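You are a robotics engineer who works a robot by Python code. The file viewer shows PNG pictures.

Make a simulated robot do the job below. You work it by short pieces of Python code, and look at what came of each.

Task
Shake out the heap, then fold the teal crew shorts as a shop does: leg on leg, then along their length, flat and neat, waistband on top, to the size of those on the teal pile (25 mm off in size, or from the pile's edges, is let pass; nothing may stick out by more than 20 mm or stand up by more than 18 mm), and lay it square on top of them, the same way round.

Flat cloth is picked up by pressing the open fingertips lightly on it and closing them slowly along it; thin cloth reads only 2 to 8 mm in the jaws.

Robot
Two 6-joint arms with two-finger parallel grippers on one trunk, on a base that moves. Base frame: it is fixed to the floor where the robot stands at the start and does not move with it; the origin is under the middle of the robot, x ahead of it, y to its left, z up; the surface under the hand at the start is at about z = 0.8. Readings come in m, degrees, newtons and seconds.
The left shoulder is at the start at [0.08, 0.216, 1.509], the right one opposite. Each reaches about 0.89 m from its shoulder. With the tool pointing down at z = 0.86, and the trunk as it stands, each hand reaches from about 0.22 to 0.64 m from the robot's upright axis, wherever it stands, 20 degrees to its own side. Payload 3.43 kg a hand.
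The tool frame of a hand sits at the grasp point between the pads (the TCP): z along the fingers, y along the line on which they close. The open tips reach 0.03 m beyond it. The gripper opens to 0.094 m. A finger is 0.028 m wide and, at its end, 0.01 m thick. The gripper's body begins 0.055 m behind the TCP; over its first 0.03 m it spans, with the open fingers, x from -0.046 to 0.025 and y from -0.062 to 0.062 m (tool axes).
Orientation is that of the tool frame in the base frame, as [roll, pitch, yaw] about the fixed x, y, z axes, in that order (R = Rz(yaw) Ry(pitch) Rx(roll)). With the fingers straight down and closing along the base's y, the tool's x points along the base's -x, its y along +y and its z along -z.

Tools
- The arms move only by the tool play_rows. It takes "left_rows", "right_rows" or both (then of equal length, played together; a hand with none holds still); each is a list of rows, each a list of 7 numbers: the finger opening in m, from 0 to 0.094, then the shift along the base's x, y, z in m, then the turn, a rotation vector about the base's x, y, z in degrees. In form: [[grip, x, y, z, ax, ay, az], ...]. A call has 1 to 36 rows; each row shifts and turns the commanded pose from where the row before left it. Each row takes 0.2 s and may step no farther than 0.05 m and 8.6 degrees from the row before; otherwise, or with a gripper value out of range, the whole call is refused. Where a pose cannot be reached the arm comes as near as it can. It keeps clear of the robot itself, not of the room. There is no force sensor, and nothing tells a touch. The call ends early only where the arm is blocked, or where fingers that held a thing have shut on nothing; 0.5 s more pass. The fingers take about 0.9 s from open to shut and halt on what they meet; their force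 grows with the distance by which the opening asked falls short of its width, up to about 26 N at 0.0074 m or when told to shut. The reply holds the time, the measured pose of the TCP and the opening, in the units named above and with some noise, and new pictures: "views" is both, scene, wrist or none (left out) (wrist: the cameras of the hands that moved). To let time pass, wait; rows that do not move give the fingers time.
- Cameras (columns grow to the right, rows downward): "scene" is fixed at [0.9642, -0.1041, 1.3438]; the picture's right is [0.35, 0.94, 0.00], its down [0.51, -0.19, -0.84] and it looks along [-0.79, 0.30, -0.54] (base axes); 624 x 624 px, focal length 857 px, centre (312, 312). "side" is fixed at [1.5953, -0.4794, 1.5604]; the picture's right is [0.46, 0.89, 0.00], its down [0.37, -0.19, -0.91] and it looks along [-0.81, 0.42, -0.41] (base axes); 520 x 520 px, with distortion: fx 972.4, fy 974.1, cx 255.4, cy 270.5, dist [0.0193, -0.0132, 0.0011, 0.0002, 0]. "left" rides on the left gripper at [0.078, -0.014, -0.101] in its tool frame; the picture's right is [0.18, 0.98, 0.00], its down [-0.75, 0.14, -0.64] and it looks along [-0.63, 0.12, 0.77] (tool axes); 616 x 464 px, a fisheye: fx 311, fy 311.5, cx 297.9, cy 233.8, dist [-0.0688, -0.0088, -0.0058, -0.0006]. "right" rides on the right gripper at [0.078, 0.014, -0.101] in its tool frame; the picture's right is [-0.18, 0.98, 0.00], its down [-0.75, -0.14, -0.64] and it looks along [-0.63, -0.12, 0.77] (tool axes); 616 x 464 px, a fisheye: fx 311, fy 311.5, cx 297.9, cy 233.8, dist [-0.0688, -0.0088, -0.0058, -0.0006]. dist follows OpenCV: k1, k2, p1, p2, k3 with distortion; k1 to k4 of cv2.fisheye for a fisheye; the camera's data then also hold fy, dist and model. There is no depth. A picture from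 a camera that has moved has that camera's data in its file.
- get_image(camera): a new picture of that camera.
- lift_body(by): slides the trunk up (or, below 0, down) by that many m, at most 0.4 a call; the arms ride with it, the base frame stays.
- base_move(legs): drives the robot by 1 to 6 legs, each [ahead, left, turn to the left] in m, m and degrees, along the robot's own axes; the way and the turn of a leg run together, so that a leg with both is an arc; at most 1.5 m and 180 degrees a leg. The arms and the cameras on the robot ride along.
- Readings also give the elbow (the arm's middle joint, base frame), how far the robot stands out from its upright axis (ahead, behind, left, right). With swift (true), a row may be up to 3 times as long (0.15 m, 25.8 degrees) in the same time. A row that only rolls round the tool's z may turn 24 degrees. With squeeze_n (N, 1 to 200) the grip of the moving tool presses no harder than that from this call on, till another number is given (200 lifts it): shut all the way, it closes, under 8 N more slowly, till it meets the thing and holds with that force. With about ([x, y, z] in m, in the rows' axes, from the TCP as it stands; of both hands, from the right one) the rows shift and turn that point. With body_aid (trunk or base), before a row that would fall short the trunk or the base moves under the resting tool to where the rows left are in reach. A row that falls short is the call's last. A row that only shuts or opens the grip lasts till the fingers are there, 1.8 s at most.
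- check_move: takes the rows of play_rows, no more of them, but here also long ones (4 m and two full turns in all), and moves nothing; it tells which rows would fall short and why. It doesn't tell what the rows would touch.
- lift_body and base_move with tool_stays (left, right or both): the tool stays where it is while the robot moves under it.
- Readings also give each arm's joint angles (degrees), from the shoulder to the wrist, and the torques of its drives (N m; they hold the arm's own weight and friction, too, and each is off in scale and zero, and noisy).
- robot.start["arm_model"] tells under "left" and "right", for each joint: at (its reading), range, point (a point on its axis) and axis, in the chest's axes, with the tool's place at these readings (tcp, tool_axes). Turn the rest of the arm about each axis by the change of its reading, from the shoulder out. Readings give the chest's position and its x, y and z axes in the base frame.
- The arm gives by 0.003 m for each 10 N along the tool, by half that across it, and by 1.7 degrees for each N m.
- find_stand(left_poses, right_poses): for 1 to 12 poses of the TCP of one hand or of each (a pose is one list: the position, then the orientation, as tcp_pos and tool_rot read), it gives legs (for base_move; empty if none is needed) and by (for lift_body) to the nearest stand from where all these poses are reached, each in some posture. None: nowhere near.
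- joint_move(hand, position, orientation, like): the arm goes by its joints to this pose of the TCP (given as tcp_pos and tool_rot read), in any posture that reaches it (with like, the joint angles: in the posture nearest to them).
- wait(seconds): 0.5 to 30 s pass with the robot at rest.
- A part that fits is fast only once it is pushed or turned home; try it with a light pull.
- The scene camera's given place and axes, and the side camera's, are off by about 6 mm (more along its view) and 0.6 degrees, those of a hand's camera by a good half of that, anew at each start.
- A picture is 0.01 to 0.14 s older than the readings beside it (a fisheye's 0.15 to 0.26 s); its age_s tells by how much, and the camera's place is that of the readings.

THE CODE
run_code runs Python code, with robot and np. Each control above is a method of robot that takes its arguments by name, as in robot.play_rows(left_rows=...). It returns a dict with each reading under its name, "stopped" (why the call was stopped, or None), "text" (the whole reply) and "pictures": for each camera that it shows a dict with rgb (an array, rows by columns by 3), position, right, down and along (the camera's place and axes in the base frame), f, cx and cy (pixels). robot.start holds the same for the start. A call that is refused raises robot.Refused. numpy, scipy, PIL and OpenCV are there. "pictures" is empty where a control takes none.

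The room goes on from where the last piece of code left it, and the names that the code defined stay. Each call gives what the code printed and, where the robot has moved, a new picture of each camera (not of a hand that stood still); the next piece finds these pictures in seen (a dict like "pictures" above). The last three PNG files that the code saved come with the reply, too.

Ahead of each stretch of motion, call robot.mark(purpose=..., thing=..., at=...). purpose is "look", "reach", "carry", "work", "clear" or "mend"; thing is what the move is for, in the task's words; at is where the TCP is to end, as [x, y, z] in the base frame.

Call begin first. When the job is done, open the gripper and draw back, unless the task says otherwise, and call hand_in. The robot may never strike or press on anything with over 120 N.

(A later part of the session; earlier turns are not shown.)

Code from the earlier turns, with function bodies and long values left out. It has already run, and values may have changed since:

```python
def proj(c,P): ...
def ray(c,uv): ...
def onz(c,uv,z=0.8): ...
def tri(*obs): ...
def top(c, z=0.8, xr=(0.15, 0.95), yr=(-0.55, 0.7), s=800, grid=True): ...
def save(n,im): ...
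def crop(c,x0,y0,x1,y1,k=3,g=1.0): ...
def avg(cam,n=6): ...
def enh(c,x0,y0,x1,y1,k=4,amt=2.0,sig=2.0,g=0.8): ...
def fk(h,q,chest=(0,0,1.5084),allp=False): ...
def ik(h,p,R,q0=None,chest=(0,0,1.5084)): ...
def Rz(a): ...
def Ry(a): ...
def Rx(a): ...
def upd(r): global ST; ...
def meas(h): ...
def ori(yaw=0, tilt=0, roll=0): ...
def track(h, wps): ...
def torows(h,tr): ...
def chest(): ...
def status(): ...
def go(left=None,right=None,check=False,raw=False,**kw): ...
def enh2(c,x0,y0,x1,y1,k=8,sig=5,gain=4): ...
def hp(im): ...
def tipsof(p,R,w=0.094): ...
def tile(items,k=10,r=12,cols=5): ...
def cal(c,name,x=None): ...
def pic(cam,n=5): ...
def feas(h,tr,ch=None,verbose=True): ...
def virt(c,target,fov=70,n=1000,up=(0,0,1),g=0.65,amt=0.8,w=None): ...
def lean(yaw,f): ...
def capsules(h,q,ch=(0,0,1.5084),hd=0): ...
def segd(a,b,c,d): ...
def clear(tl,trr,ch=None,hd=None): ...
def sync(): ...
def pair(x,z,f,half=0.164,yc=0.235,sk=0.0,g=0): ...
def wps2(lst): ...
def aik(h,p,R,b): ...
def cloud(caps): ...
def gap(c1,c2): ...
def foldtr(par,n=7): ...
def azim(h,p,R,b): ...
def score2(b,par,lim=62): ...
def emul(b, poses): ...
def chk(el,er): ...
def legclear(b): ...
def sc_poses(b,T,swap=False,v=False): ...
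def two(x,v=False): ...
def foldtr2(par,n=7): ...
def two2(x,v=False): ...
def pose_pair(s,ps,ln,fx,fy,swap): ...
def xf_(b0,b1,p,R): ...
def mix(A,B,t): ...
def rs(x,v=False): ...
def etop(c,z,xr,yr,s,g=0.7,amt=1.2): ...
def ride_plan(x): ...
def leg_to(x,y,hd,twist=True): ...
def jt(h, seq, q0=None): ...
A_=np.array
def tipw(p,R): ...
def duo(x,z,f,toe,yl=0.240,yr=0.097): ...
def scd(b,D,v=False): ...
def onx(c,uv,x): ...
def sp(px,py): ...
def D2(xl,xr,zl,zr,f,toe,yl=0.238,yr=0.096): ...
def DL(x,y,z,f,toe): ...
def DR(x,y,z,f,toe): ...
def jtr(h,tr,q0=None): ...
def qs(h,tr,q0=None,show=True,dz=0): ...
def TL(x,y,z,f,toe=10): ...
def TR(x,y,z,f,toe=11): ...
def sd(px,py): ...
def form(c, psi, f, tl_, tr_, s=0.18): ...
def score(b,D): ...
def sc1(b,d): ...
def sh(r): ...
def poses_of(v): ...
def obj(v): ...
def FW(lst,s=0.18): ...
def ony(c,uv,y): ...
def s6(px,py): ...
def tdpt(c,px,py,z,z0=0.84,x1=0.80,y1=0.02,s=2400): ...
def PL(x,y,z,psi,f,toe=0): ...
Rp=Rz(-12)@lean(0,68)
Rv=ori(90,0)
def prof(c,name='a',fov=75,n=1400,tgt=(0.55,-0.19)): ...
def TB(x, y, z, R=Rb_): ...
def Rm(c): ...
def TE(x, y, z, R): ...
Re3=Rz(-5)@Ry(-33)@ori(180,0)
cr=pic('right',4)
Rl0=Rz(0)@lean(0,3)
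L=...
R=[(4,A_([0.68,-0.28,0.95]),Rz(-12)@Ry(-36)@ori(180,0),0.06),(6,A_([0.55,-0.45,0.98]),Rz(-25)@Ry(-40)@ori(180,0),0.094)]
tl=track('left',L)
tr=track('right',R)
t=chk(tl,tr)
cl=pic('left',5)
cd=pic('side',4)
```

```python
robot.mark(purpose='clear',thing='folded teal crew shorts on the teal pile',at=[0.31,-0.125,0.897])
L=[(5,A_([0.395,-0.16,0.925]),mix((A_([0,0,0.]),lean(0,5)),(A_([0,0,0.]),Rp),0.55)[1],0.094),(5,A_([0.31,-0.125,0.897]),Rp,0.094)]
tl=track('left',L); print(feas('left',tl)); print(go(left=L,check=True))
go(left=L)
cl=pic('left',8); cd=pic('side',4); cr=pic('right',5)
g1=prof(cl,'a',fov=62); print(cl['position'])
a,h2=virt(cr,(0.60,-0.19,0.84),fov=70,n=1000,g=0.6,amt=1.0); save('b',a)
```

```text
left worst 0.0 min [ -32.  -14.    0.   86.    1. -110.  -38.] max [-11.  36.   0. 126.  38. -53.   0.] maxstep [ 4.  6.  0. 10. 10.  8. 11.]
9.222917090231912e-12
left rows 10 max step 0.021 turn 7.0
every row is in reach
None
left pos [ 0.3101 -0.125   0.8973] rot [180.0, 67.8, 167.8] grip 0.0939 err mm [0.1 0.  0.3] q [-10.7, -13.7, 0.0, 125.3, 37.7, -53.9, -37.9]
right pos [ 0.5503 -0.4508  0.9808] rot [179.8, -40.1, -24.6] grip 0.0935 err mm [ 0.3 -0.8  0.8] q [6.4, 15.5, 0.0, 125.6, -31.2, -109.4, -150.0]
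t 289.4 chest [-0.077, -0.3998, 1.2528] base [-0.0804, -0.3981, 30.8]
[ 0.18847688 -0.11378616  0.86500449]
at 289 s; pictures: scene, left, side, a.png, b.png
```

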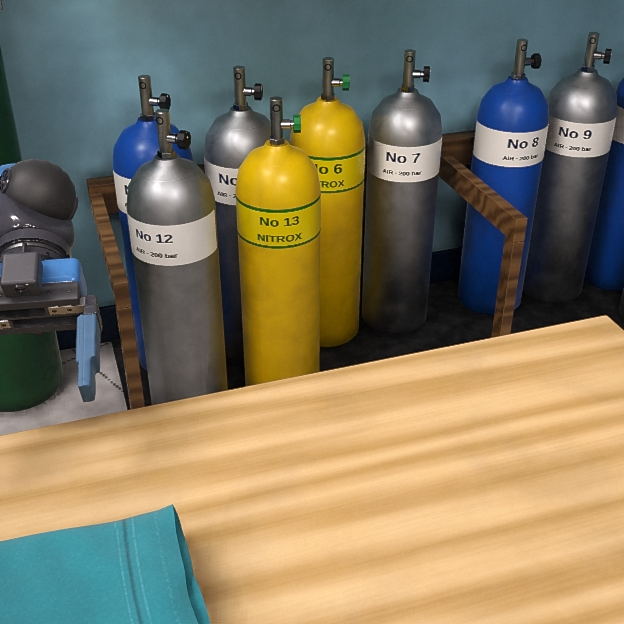

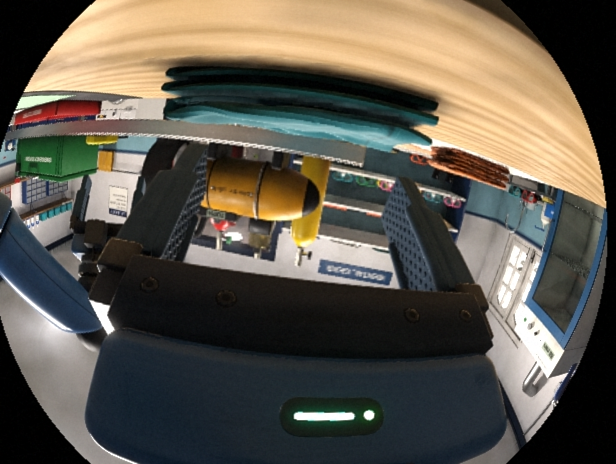

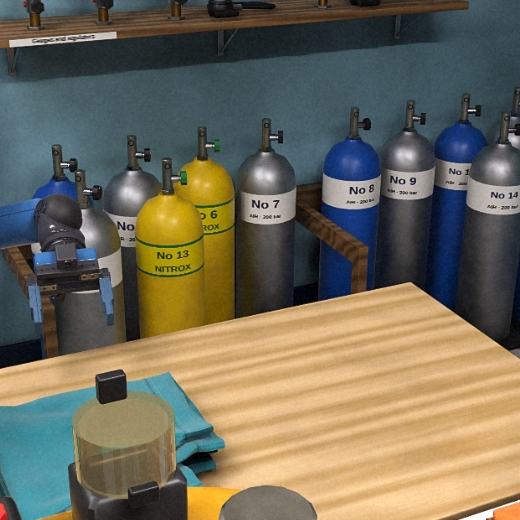

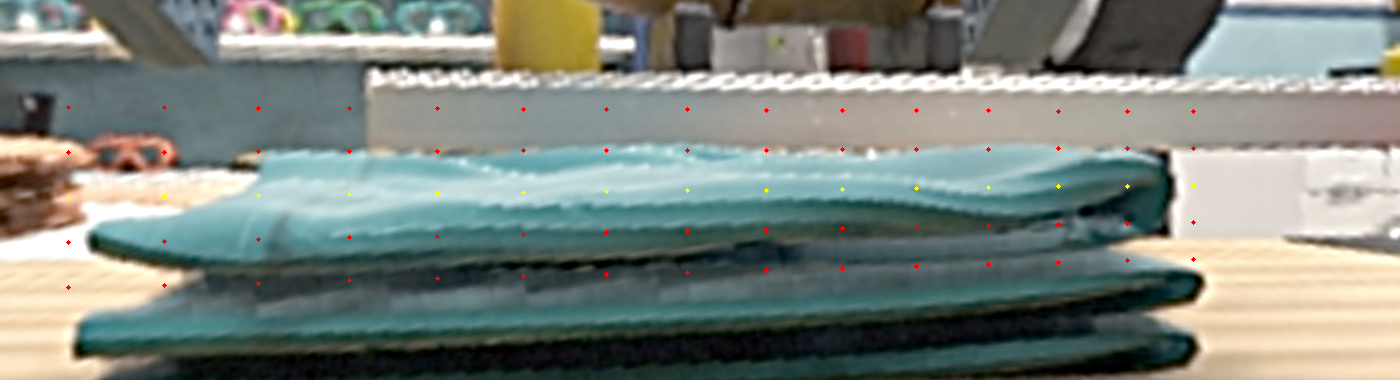

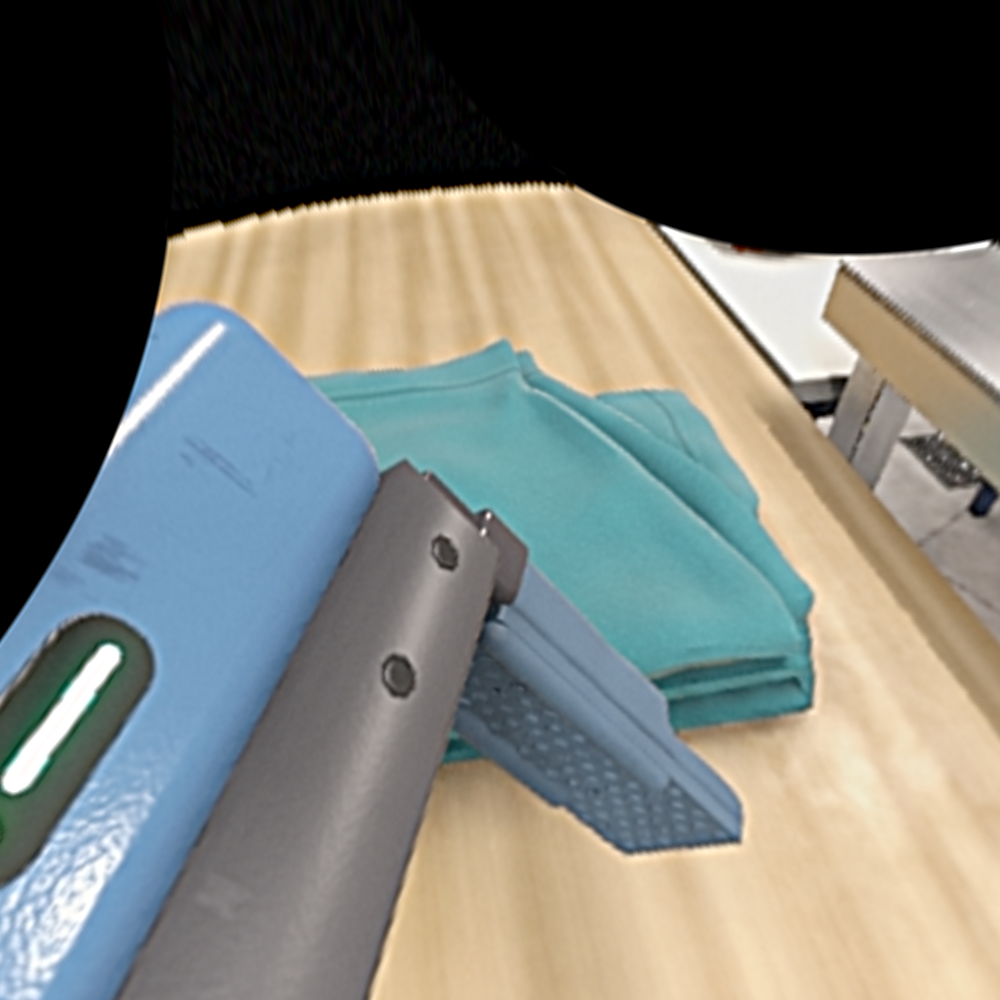

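```python
robot.mark(purpose='reach',thing='fold of the teal crew shorts, to press it flat',at=[0.513,-0.289,0.871])
r=robot.lift_body(by=0.09,tool_stays='both'); upd(r); print(r['stopped']); sync(); status()
R=[(6,A_([0.53,-0.36,0.94]),mix((A_([0,0,0.]),meas('right')[1]),(A_([0,0,0.]),Rv),0.6)[1],0.06),(5,A_([0.513,-0.29,0.904]),Rv,0.04)]
R2=[(4,A_([0.513,-0.29,0.868]),Rv,0.04),(3,A_([0.513,-0.29,0.868]),Rv,0.04)]
tr=track('right',R+R2); print(feas('right',tr)); pl=meas('left'); print(clear([(pl[0],pl[1],0.094)]*len(tr),tr))
t=chk([(pl[0],pl[1],0.094)]*len(tr),tr); print(t)
if 'every row' in t:
    go(right=R)
    robot.mark(purpose='work',thing='press the fold of the teal crew shorts flat',at=[0.513,-0.29,0.871])
    go(right=R2)
    cl=pic('left',4); prof(cl,'a',fov=62)
    robot.mark(purpose='clear',thing='folded teal crew shorts on the teal pile',at=[0.513,-0.292,0.905])
    go(right=[(3,A_([0.513,-0.292,0.905]),Rv,0.04)])
    cl=pic('left',8); prof(cl,'b',fov=62); print(cl['position'])
```

```text
None
left pos [ 0.3101 -0.1253  0.8965] rot [-179.9, 67.8, 167.9] grip 0.0939 err mm [0. 0. 0.] q [-10.8, -15.3, 0.0, 110.3, 48.1, -41.6, -53.1]
right pos [ 0.5502 -0.451   0.9806] rot [179.8, -40.1, -24.6] grip 0.0935 err mm [0. 0. 0.] q [6.5, 6.6, 0.0, 118.1, -29.3, -95.2, -141.5]
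t 291.4 chest [-0.0773, -0.3998, 1.3429] base [-0.0805, -0.3981, 30.8]
right worst 0.0 min [  -2.    9.    0.   84.  -29. -115. -134.] max [   5.   23.    0.  115.   -0. -100.  -58.] maxstep [1. 2. 0. 3. 4. 4. 8.]
2.3167612342274147e-10
[0.24 0.24 0.23 0.23 0.22 0.22 0.22 0.21 0.19 0.18 0.17 0.17 0.17 0.16
 0.16 0.16 0.16 0.16]
every row is in reach
left pos [ 0.3102 -0.1251  0.8969] rot [-179.9, 67.8, 167.9] grip 0.0939 err mm [0.1 0.2 0.4] q [-10.8, -15.3, 0.0, 110.4, 48.0, -41.7, -53.0]
right pos [ 0.513  -0.2895  0.9042] rot [179.9, -0.3, -90.0] grip 0.0395 err mm [0.  0.5 0.2] q [-1.0, 23.1, 0.0, 89.0, -0.2, -112.3, -58.2]
t 294.1 chest [-0.0772, -0.3997, 1.3429] base [-0.0804, -0.3981, 30.8]
left pos [ 0.309  -0.1254  0.8974] rot [-180.0, 67.9, 167.8] grip 0.0939 err mm [-1.1 -0.1  0.9] q [-10.8, -15.3, 0.0, 110.3, 48.0, -41.6, -53.1]
right pos [ 0.5133 -0.2898  0.8745] rot [-179.8, -0.1, -89.8] grip 0.0395 err mm [0.3 0.2 6.5] q [-0.9, 22.1, 0.0, 85.0, -0.2, -107.0, -58.6]
t 295.5 chest [-0.0792, -0.4002, 1.343] base [-0.0804, -0.3981, 30.8]
left pos [ 0.3101 -0.1252  0.8971] rot [-179.9, 67.8, 167.9] grip 0.0939 err mm [0.  0.1 0.6] q [-10.8, -15.3, 0.0, 110.4, 48.0, -41.7, -53.0]
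right pos [ 0.5124 -0.2911  0.9053] rot [179.9, -0.2, -89.9] grip 0.0395 err mm [-0.6  0.9  0.3] q [-0.9, 23.0, 0.0, 89.4, -0.1, -112.6, -58.5]
t 297.1 chest [-0.0774, -0.3998, 1.3429] base [-0.0805, -0.3981, 30.8]
[ 0.1884774  -0.11398597  0.86490398]
at 297 s; pictures: scene, right, side, a.png, b.png
```

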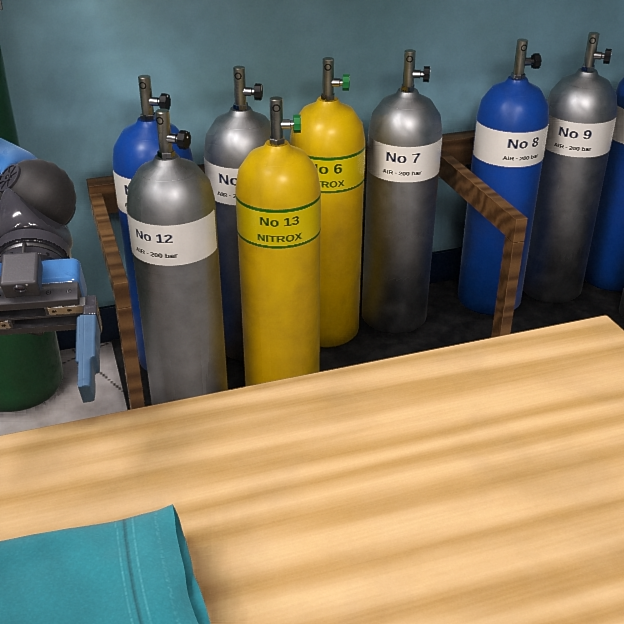

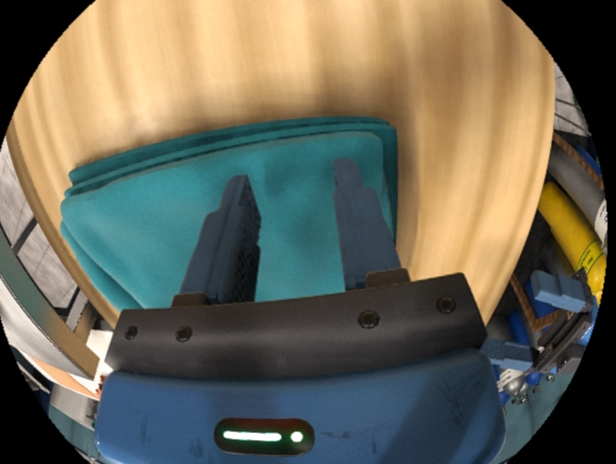

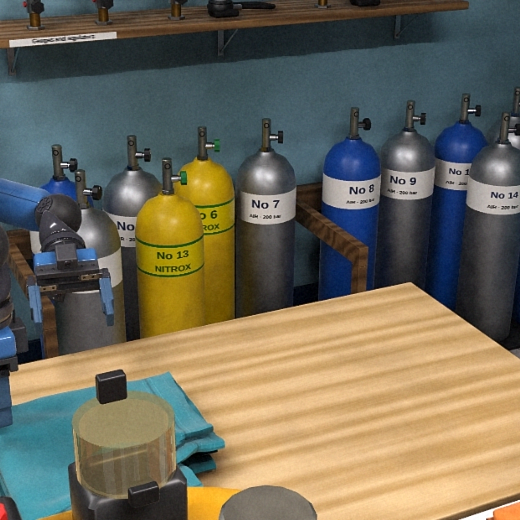

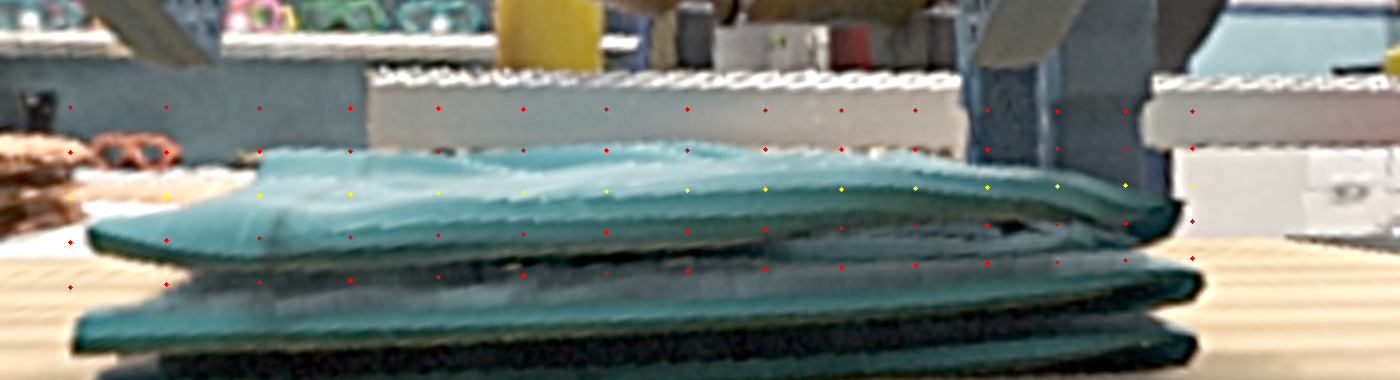

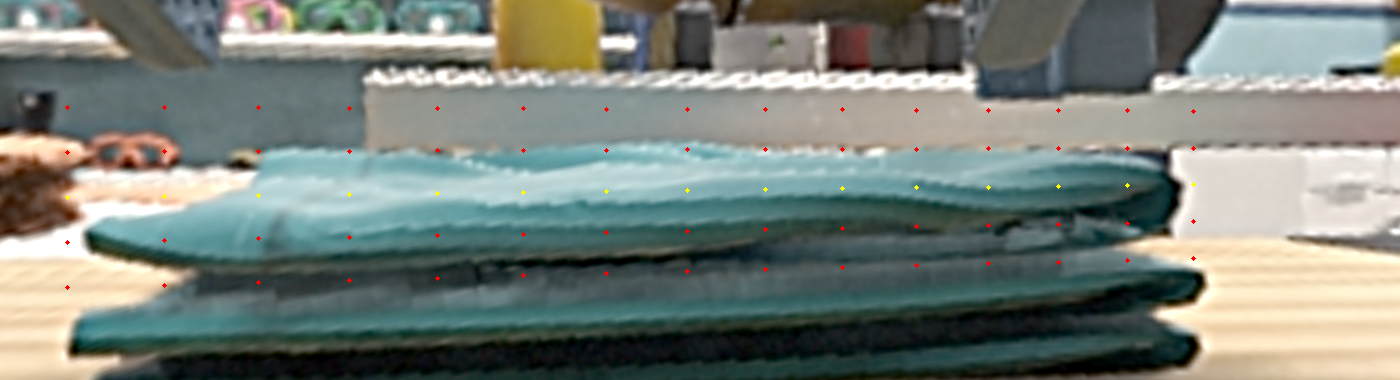

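```python
robot.mark(purpose='clear',thing='folded teal crew shorts on the teal pile',at=[0.50,-0.45,0.96])
Rend=Rx(32)@Ry(-12)@ori(90,0)
R=[(3,A_([0.512,-0.335,0.935]),mix((A_([0,0,0.]),Rv),(A_([0,0,0.]),Rend),0.45)[1],0.06),(4,A_([0.51,-0.43,0.96]),Rend,0.094)]
tr=track('right',R); print(feas('right',tr)); pl=meas('left')
t=chk([(pl[0],pl[1],0.094)]*len(tr),tr); print(t)
if 'every row' in t:
    go(right=R)
    cl=pic('left',6); cr=pic('right',6); cd=pic('side',4); cs=pic('scene',4)
    prof(cl,'a',fov=62)
    a,h2=virt(cr,(0.59,-0.2,0.84),fov=65,n=1000,g=0.6,amt=1.0); save('b',a)
```

```text
right worst 0.0 min [   2.    7.    0.   95.    4. -112.  -72.] max [  30.   20.    0.  116.   32. -106.  -59.] maxstep [6. 3. 0. 5. 6. 1. 3.]
2.202851782631003e-11
every row is in reach
left pos [ 0.3103 -0.1249  0.8969] rot [-179.8, 67.8, 167.9] grip 0.0939 err mm [0.2 0.4 0.4] q [-10.8, -15.3, 0.0, 110.4, 48.0, -41.7, -53.0]
right pos [ 0.5096 -0.4294  0.9599] rot [-168.0, 32.1, -89.9] grip 0.0935 err mm [-0.4  0.6 -0.1] q [29.6, 6.7, 0.0, 116.4, 32.4, -105.6, -71.5]
t 299.1 chest [-0.0772, -0.3994, 1.3429] base [-0.0805, -0.3981, 30.8]
at 299 s; pictures: scene, right, side, a.png, b.png
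```

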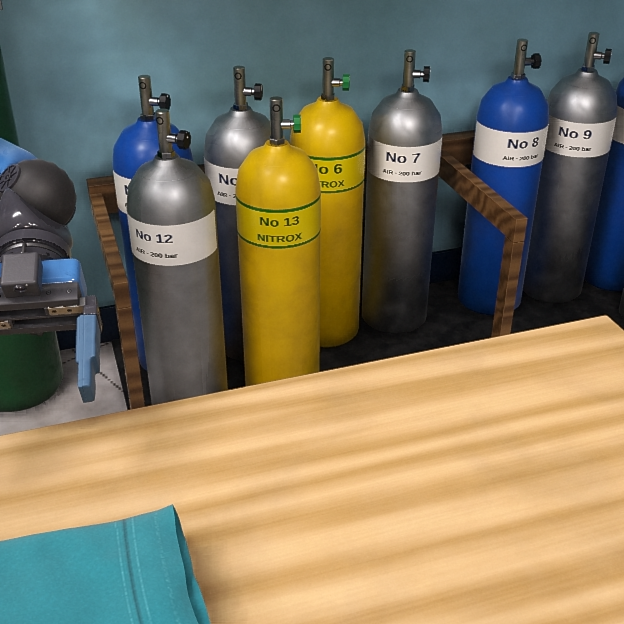

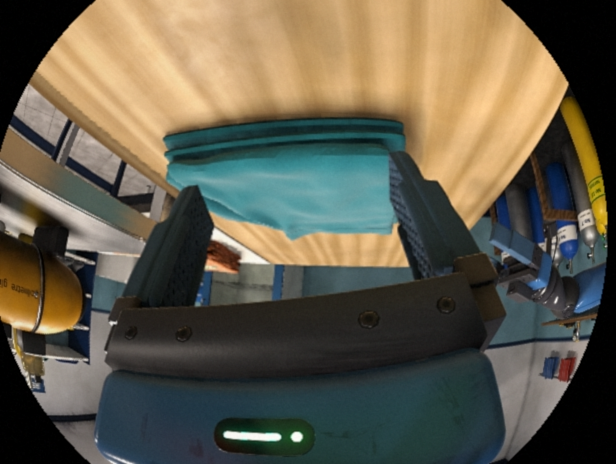

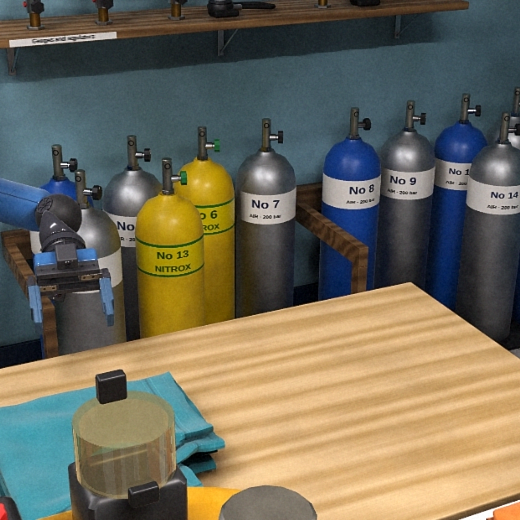

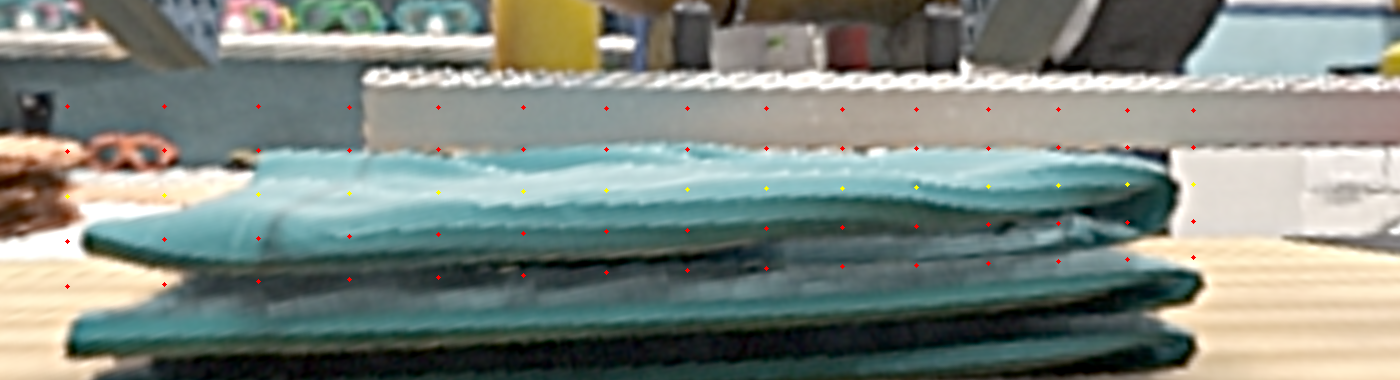

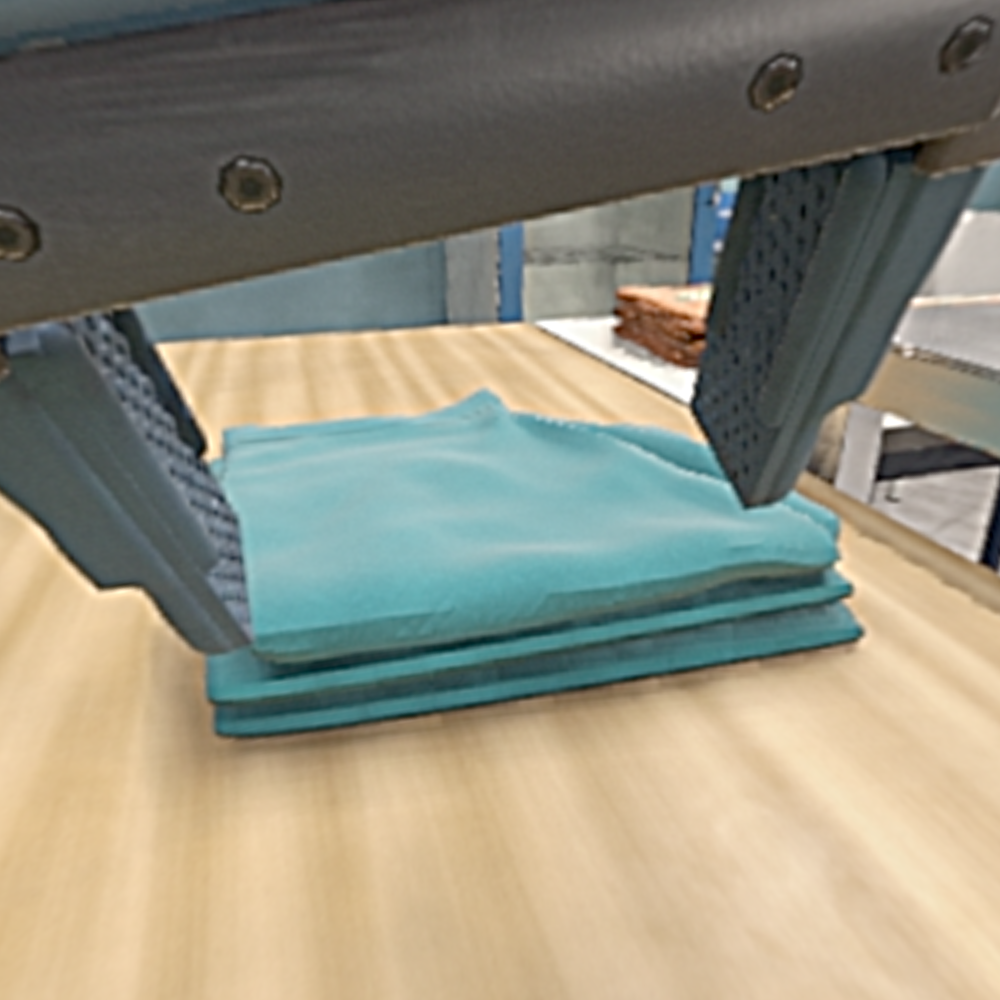

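Request:
hand_in()

```text
Handed in.
```

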